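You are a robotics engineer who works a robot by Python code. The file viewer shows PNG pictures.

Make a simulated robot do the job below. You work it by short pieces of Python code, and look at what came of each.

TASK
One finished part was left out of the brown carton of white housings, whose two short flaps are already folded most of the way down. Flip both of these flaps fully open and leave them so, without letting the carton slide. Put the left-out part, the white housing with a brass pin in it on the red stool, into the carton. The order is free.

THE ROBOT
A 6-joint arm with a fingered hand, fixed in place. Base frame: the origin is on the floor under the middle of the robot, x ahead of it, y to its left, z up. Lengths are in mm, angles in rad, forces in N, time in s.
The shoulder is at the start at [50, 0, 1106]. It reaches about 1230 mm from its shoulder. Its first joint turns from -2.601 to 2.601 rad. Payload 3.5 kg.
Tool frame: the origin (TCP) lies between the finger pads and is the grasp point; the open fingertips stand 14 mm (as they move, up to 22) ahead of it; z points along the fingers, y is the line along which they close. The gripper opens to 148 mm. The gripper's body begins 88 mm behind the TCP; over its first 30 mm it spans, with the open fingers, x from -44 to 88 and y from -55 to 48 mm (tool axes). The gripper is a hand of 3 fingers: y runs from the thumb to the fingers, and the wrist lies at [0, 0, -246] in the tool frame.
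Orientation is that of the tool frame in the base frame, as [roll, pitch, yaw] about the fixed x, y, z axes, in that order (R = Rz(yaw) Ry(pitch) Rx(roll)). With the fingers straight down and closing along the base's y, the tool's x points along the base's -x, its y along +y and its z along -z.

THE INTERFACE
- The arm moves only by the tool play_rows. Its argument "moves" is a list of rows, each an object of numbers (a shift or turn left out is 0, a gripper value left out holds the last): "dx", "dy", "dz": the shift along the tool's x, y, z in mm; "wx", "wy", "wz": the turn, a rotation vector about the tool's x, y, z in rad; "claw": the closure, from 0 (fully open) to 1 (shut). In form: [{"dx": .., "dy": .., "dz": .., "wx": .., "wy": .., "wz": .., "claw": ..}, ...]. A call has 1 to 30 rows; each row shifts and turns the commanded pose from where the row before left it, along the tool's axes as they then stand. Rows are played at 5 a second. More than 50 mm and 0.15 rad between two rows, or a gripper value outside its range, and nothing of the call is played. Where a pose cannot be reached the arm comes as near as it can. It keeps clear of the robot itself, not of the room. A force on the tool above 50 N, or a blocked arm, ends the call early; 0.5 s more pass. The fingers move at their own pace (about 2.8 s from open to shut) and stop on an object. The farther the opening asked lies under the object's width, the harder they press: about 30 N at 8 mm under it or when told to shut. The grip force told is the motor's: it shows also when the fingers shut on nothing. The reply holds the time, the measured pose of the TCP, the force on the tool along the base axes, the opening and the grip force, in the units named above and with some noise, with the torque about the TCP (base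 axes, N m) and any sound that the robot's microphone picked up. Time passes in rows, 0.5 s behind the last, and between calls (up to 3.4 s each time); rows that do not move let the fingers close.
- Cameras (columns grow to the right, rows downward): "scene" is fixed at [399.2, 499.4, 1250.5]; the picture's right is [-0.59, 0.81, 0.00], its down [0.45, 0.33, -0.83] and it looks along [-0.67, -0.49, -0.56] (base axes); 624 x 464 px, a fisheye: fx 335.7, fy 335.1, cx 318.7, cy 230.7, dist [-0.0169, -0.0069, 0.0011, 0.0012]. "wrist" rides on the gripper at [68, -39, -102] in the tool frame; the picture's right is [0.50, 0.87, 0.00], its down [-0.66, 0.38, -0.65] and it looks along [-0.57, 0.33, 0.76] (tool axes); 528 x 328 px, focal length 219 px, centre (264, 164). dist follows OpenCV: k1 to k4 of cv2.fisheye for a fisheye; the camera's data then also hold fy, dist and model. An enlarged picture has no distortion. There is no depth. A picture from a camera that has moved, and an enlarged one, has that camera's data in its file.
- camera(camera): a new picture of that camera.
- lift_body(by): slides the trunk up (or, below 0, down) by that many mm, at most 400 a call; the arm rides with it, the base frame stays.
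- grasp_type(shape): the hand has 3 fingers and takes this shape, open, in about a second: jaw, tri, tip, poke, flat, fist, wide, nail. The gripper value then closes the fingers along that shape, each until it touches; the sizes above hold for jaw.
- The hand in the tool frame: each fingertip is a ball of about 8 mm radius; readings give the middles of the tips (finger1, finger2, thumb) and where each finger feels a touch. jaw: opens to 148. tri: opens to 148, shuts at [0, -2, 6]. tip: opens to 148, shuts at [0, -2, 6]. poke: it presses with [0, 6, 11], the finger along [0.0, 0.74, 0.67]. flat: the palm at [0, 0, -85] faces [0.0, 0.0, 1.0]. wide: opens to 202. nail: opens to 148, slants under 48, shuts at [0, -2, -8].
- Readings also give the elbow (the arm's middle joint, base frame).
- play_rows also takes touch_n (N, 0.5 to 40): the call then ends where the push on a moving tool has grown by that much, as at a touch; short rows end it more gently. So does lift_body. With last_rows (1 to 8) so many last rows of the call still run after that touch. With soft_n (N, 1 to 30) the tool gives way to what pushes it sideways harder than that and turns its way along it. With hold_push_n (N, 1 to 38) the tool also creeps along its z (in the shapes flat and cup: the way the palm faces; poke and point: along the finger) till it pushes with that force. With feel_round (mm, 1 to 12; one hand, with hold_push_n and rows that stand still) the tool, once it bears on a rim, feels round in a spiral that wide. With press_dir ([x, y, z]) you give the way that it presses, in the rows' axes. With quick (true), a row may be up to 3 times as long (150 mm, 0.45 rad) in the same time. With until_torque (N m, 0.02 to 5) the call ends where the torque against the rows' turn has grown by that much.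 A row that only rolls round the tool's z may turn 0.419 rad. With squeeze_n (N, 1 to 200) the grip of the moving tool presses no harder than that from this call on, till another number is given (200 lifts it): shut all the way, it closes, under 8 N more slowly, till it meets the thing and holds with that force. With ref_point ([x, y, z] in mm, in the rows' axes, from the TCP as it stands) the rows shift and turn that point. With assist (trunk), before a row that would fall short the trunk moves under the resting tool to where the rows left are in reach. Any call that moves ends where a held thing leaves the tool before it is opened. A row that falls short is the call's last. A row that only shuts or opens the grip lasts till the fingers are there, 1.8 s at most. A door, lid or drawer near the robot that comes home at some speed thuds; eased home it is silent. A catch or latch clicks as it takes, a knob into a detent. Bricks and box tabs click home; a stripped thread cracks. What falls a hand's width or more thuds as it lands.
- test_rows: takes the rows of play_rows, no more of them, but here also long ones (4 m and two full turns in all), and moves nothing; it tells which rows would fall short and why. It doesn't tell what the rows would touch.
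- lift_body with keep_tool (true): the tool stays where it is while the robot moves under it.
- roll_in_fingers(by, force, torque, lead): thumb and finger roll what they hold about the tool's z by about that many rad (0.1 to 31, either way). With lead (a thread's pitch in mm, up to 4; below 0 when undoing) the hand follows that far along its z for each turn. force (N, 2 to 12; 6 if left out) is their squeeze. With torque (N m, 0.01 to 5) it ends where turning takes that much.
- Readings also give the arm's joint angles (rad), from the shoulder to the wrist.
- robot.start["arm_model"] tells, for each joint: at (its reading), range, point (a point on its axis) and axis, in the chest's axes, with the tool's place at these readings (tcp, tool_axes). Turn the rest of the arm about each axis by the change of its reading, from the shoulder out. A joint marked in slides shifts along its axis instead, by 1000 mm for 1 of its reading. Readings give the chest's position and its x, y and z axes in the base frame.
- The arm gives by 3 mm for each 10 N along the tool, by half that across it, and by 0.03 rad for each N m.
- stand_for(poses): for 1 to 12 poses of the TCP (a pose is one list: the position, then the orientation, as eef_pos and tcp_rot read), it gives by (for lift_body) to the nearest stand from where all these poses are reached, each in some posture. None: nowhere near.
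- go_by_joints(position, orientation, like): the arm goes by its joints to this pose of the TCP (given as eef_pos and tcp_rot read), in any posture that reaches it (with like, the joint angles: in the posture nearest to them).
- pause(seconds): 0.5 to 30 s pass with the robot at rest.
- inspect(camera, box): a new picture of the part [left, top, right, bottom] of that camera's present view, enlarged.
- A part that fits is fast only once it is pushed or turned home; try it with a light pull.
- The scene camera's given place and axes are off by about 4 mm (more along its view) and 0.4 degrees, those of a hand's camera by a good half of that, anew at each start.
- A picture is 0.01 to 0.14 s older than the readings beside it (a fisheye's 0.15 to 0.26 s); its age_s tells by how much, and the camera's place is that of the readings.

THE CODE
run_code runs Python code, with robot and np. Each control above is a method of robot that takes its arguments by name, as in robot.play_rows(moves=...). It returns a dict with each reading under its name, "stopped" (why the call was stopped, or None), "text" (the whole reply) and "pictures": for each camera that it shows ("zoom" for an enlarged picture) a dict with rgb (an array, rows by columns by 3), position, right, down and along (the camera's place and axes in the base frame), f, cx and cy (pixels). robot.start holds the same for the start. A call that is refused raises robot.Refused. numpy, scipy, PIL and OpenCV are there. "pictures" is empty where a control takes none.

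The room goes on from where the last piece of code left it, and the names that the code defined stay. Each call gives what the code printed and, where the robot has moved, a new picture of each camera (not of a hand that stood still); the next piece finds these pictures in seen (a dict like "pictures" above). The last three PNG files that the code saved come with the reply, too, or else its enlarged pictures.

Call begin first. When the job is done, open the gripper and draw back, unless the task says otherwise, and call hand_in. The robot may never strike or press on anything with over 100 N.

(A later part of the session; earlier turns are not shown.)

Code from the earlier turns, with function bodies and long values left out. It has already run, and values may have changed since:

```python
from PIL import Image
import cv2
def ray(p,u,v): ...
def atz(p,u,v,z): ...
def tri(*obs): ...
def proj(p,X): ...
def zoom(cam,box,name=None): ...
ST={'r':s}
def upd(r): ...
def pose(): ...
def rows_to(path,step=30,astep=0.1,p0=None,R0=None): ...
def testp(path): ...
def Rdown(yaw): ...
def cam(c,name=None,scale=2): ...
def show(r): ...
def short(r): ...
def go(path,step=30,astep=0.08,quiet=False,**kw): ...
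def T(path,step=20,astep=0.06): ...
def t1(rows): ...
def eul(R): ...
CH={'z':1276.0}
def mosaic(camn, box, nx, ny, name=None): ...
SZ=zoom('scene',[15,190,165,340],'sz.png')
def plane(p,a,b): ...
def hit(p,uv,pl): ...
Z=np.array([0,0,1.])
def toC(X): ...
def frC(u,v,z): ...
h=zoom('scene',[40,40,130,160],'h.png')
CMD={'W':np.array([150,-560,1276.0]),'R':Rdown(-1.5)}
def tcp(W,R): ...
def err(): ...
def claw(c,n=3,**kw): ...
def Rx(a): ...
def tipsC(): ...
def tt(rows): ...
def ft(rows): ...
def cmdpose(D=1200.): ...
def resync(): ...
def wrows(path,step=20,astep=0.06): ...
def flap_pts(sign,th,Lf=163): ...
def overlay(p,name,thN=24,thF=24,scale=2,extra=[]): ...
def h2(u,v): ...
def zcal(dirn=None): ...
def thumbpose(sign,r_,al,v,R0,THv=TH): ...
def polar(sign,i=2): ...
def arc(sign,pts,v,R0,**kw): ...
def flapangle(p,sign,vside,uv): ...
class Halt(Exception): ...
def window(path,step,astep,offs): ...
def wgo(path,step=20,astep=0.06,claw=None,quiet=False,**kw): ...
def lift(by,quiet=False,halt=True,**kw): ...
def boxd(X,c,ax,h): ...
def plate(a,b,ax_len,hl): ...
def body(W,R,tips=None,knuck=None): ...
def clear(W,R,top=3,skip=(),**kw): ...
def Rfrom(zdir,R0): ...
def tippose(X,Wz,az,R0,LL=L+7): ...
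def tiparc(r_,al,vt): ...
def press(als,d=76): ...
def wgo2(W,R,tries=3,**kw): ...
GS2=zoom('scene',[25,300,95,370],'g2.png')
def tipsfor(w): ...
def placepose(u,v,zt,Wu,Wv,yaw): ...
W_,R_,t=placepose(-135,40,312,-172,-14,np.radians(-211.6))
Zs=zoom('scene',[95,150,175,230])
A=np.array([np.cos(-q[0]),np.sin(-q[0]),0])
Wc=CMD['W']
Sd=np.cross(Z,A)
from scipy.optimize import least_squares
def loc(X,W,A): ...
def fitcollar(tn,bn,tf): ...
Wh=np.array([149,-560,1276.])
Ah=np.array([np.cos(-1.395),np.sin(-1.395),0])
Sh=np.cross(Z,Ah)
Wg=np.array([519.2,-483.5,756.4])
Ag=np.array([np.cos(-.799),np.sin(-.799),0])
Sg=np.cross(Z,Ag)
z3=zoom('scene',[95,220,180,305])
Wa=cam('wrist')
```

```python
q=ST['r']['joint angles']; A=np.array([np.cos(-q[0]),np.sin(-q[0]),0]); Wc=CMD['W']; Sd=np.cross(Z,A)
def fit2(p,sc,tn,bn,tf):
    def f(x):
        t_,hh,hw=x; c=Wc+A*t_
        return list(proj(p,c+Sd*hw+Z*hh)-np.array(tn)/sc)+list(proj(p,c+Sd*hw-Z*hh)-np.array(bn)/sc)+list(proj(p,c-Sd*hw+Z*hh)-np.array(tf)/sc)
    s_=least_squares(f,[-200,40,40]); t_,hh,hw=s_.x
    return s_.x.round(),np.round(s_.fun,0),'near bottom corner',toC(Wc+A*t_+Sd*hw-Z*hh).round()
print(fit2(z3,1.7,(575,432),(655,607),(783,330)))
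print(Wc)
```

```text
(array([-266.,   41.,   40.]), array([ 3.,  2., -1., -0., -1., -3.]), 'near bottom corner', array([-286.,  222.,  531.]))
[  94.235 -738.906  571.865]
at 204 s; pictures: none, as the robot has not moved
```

```python
r=lift(-12,touch_n=2,halt=False)
if not r['stopped']: r=lift(-6,touch_n=2,halt=False)
if not r['stopped']: r=lift(-4,touch_n=2,halt=False)
r=upd(robot.pause(seconds=1)); show(r); print(tipsC())
z3=zoom('scene',[95,220,180,305]); overlay(z3,'z3.png',scale=1.7,thN=192,thF=183)
Wa=cam('wrist'); overlay(Wa,'o9.png',thN=192,thF=183)
```

```text
t 205.5 pos [154.5, -712.8, 322.5] rot [-2.916, -0.147, -0.567] F [-0.4, 0.4, -0.2] T [0.02, 0.0, -0.05] w 39.3 gf 9.0 stop None
  q [1.51, 0.0, 0.15, 0.15, 0.25, -1.667, 0.623] trunk [-75.0, 895.0] {'touch': [[18.4, 12.1, 6.2], [-20.6, 11.8, 5.7], [-0.3, -19.4, 5.3]]}
  Wz 559.8
t 206.5 pos [153.6, -713.5, 316.6] rot [-2.916, -0.147, -0.567] F [-0.4, -0.5, 0.1] T [0.0, 0.0, -0.03] w 39.3 gf 9.3 stop None
  q [1.51, 0.0, 0.15, 0.15, 0.25, -1.667, 0.623] trunk [-69.0, 901.0] {'touch': [[17.8, 11.8, 6.2], [-21.0, 10.6, 5.7], [-1.2, -20.9, 5.5]]}
  Wz 553.8
t 207.5 pos [153.7, -712.1, 315.2] rot [-2.916, -0.147, -0.567] F [0.6, -0.4, 0.2] T [0.0, 0.0, -0.02] w 40.1 gf 9.1 stop the force on the tool changed by as much as was asked; the commanded pose is now the measured one
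  q [1.51, 0.0, 0.15, 0.15, 0.25, -1.667, 0.623] trunk [-68.0, 902.0] {'touch': [[18.2, 11.0, 5.2], [-20.2, 10.1, 5.5], [-0.8, -19.7, 4.8]]}
[array([-105.9,   22.9,  310.5]), array([-152.1,   22.3,  303.9]), array([-128.8,   62. ,  315. ])]
t 208.5 pos [153.6, -712.0, 315.2] rot [-2.916, -0.147, -0.567] F [0.5, 0.1, 1.0] T [0.0, -0.02, 0.0] w 40.1 gf 8.5 stop None
  q [1.51, 0.0, 0.15, 0.15, 0.25, -1.667, 0.623] trunk [-68.0, 902.0] {'mean force': [-0.01, 0.26, 0.36], 'touch': [[18.1, 11.3, 4.1], [-20.1, 9.5, 4.5], [-0.8, -20.3, 4.8]]}
[array([-106.1,   22.9,  310.5]), array([-152.2,   22.3,  303.9]), array([-128.9,   62. ,  315. ])]
at 208 s; pictures: scene, wrist, z3.png, o9.png
```

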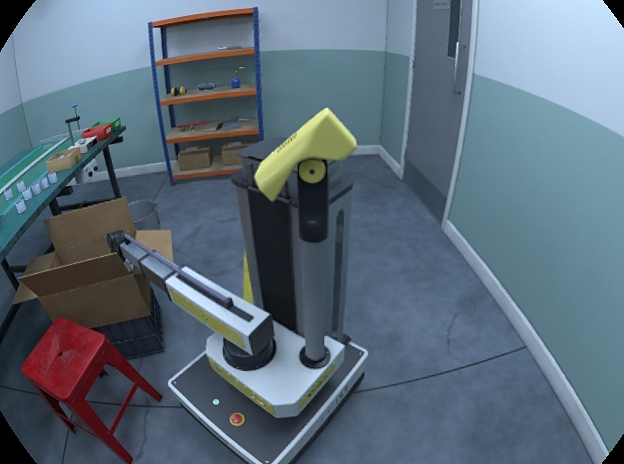

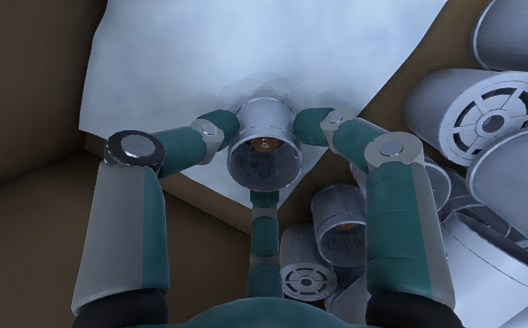

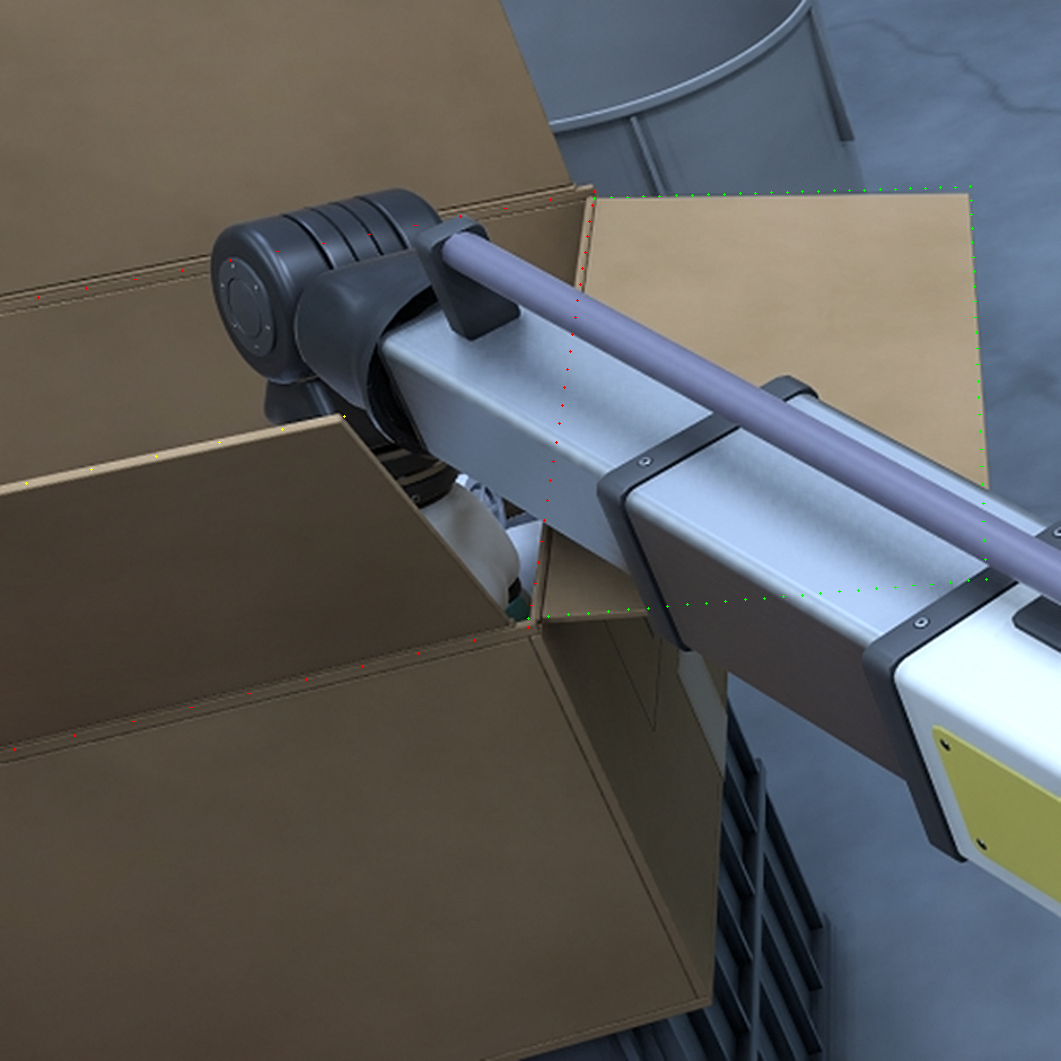

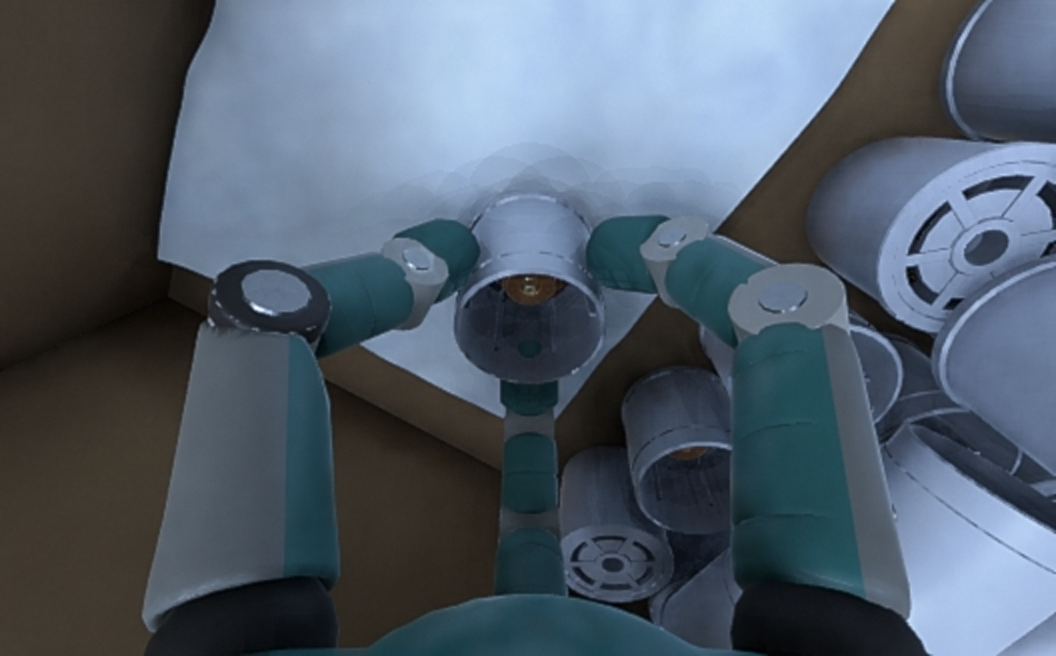

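```python
r=claw(0.68,n=3); print(r['grip_width'])
r=claw(0.52,n=4); show(r)
Wa=cam('wrist','w1.png')
r=lift(45,touch_n=3); print(tipsC())
Wa=cam('wrist','w2.png')
```

```text
47.8
t 211.8 pos [153.6, -712.0, 315.2] rot [-2.916, -0.147, -0.567] F [-0.5, -0.4, -0.3] T [-0.01, 0.01, 0.0] w 71.3 gf 0.1 stop None
  q [1.51, 0.0, 0.15, 0.15, 0.25, -1.667, 0.623] trunk [-68.0, 902.0] {'mean force': [-0.16, -0.08, -0.04], "joints allow a turn about the tool's z of": [2.269, -3.491]}
t 215.1 pos [153.8, -712.8, 360.9] rot [-2.916, -0.147, -0.567] F [0.4, -0.1, 0.3] T [-0.01, 0.01, 0.02] w 71.3 gf 0.0 stop None
  q [1.51, 0.0, 0.15, 0.15, 0.25, -1.667, 0.623] trunk [-113.0, 857.0] {}
  Wz 598.0
[array([-90.6,  13.9, 355.6]), array([-163.6,   14.5,  344.8]), array([-129.2,   78.4,  364. ])]
at 215 s; pictures: scene, wrist, w1.png, w2.png
```

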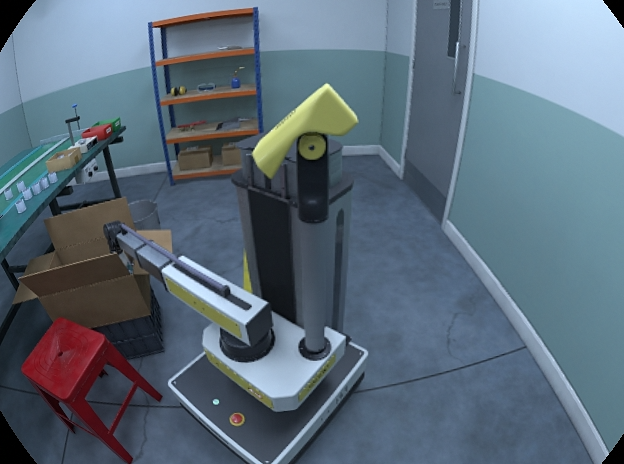

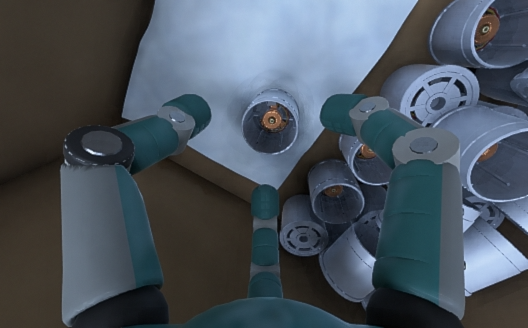

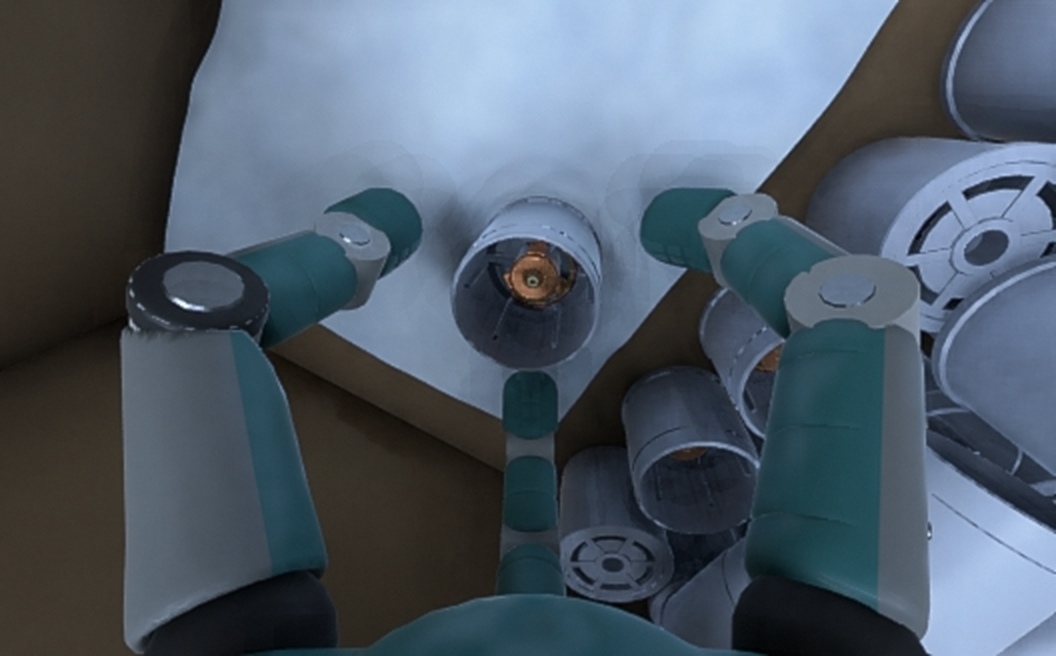

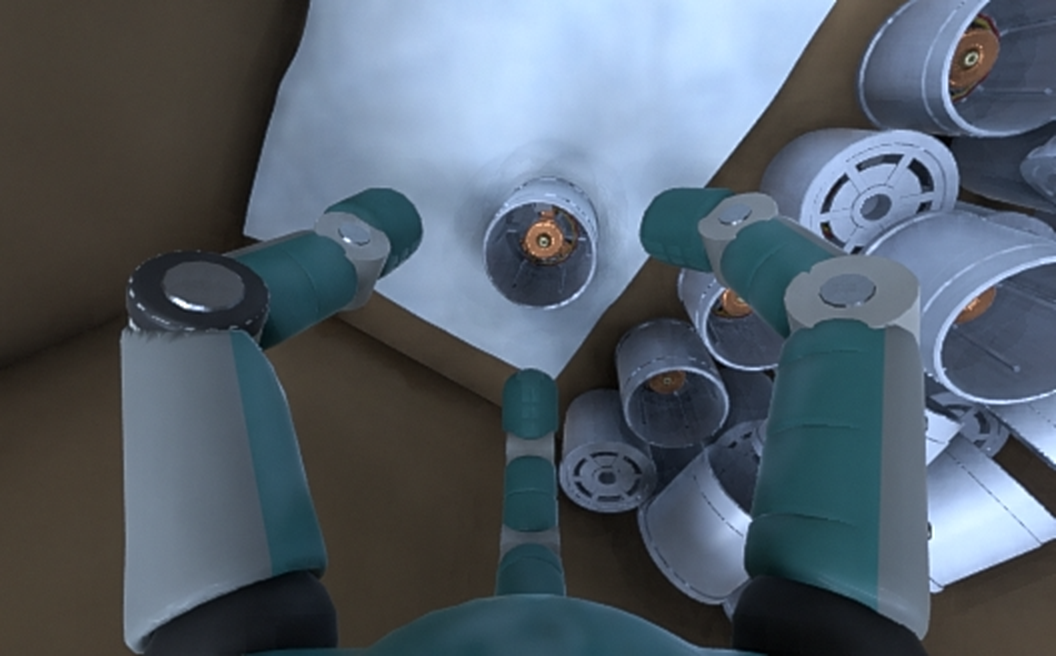

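```python
r=lift(160,touch_n=4,quiet=True)
r=lift(300,quiet=True)
r=lift(1276-CH['z'],quiet=True)
r=claw(0.0,n=3)
r=wgo2(np.array([150,-560,0.]),Rdown(-2.6),step=20,astep=0.08,quiet=True)
r=wgo2(np.array([150,-560,0.]),Rdown(-1.5),step=20,astep=0.08)
r=upd(robot.pause(seconds=10))
AE=mosaic('wrist',[110,0,374,246],2,3); overlay(AE,'ae.png',thN=192,thF=183,scale=1)
SE=zoom('scene',[15,190,165,340])
Image.fromarray(np.hstack([SZ['rgb'],SE['rgb']])).save('cmp.png')
g=lambda p:cv2.cvtColor(p['rgb'],cv2.COLOR_RGB2GRAY).astype(np.float32)
for n,(x0,y0,x1,y1) in {'carton bottom corner':(540,360,610,420),'long flap tip':(55,320,125,365),'long flap - tip':(195,150,250,195),'stool':(360,430,460,520),'bench parts':(50,40,280,150)}.items():
    m=cv2.matchTemplate(g(SE)[y0-10:y1+10,x0-10:x1+10],g(SZ)[y0:y1,x0:x1],cv2.TM_CCOEFF_NORMED); _,mx,_,l=cv2.minMaxLoc(m); print(n,'shift px',l[0]-10,l[1]-10,round(mx,2))
z3=zoom('scene',[0,180,200,340]); overlay(z3,'z3.png',scale=1.5,thN=192,thF=183)
```

```text
t 240.9 pos [150.2, -560.1, 1029.8] rot [-3.14, 0.002, 1.643] F [-0.6, -1.1, -0.7] T [0.01, 0.03, 0.0] w 147.8 gf 0.0 stop None
  q [1.395, 0.0, 0.065, 0.065, -0.002, -1.569, -1.464] trunk [-791.0, 179.0] {"joints allow a turn about the tool's z of": [4.363, -1.396]}
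  err [ 0.2 -0.1  0.1] [-0.002  0.001  0.001] window 7
carton bottom corner shift px 0 0 0.93
long flap tip shift px 3 1 0.77
long flap - tip shift px 0 0 0.99
stool shift px 0 0 1.0
bench parts shift px 0 0 1.0
at 251 s; pictures: scene, wrist, ae.png, cmp.png, z3.png
```

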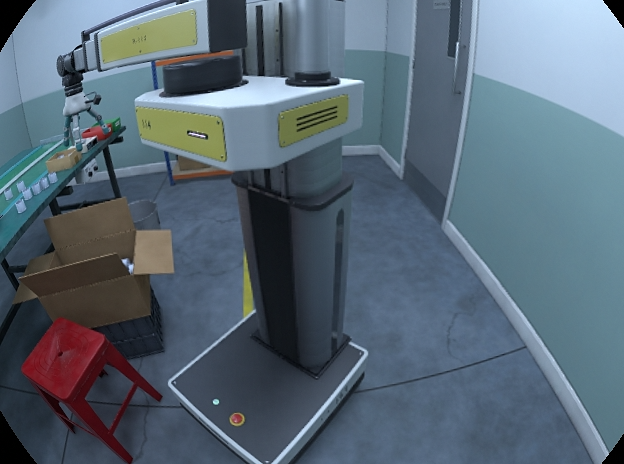

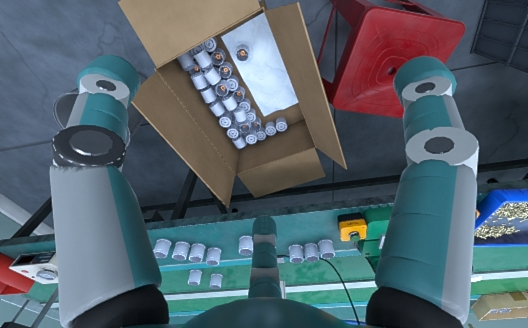

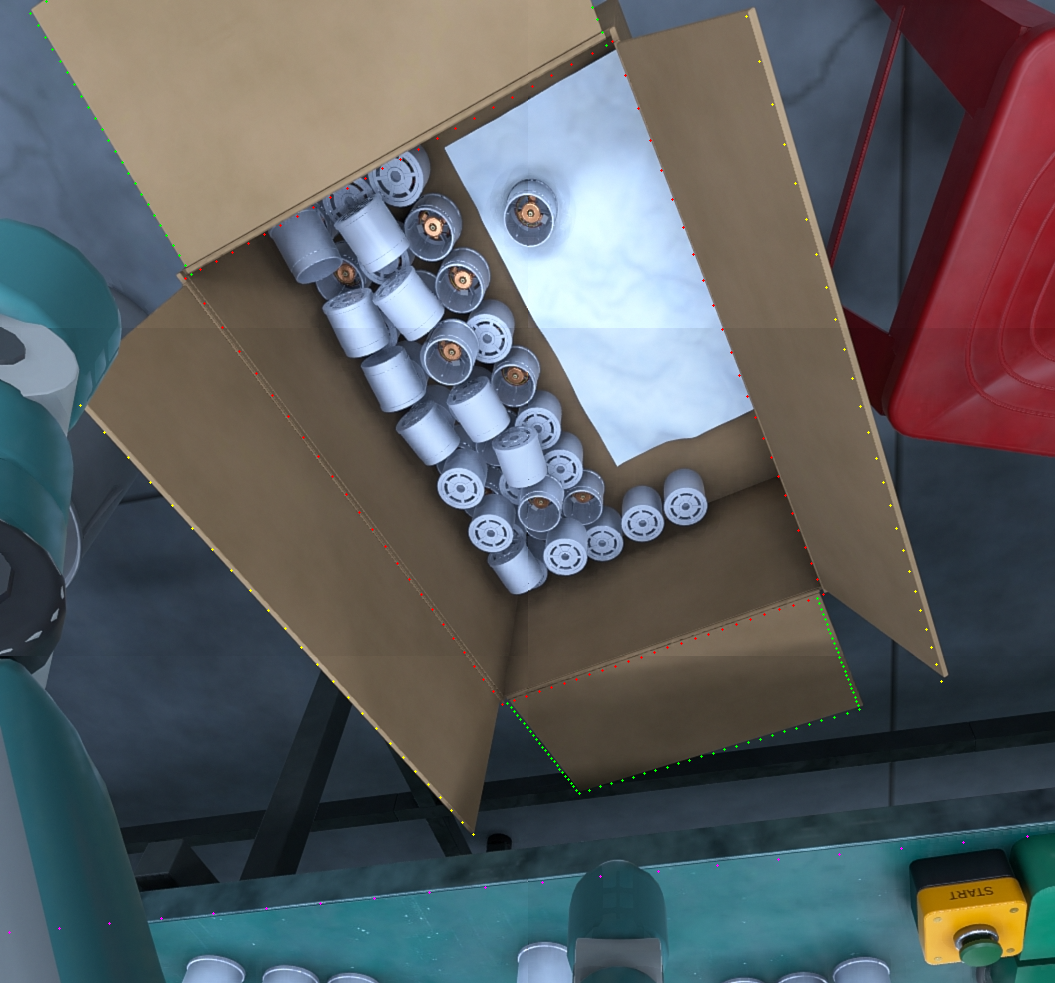

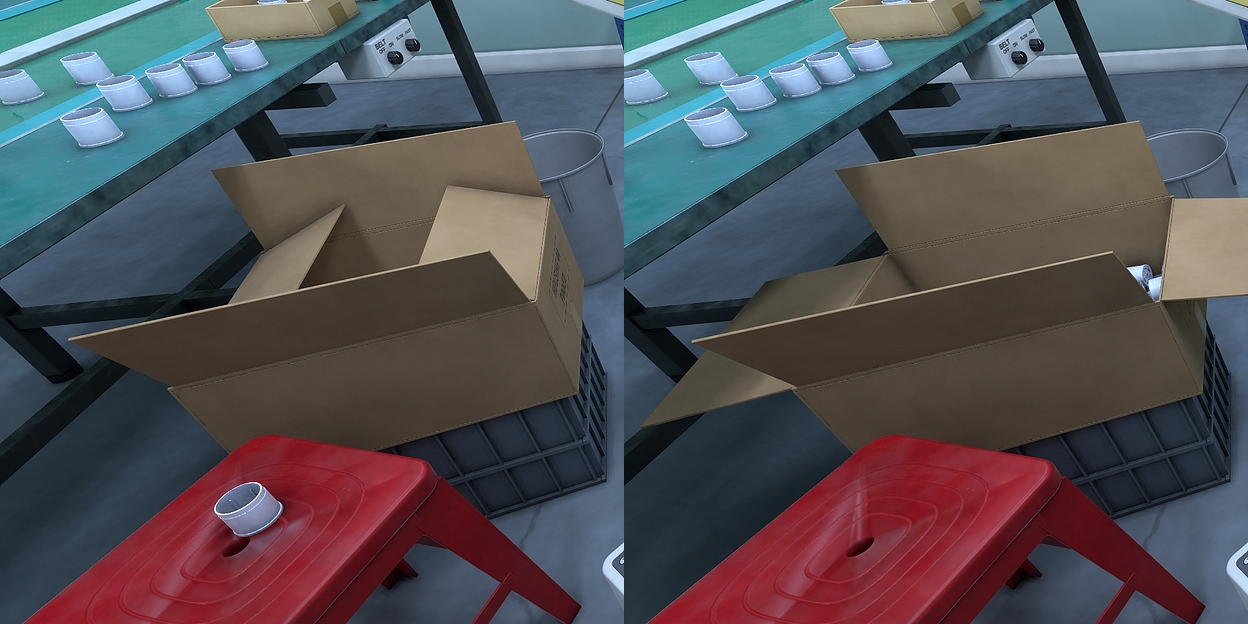

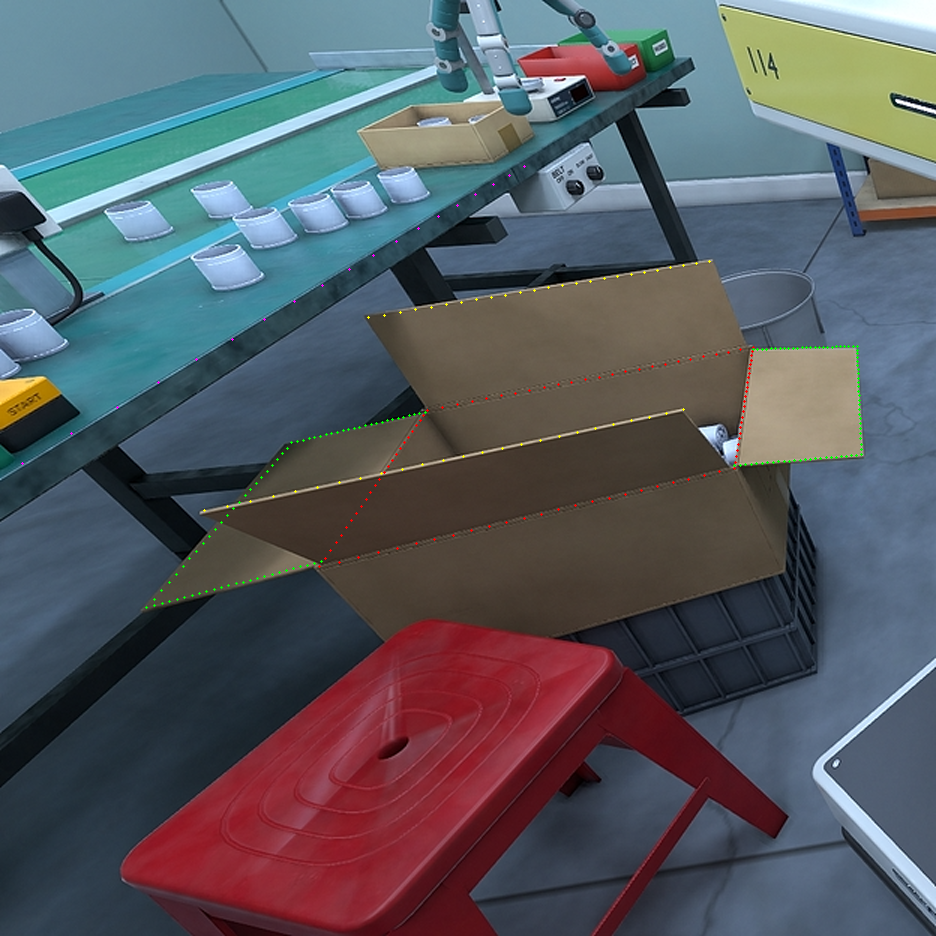

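Request:
hand_in()

```text
Handed in.
```

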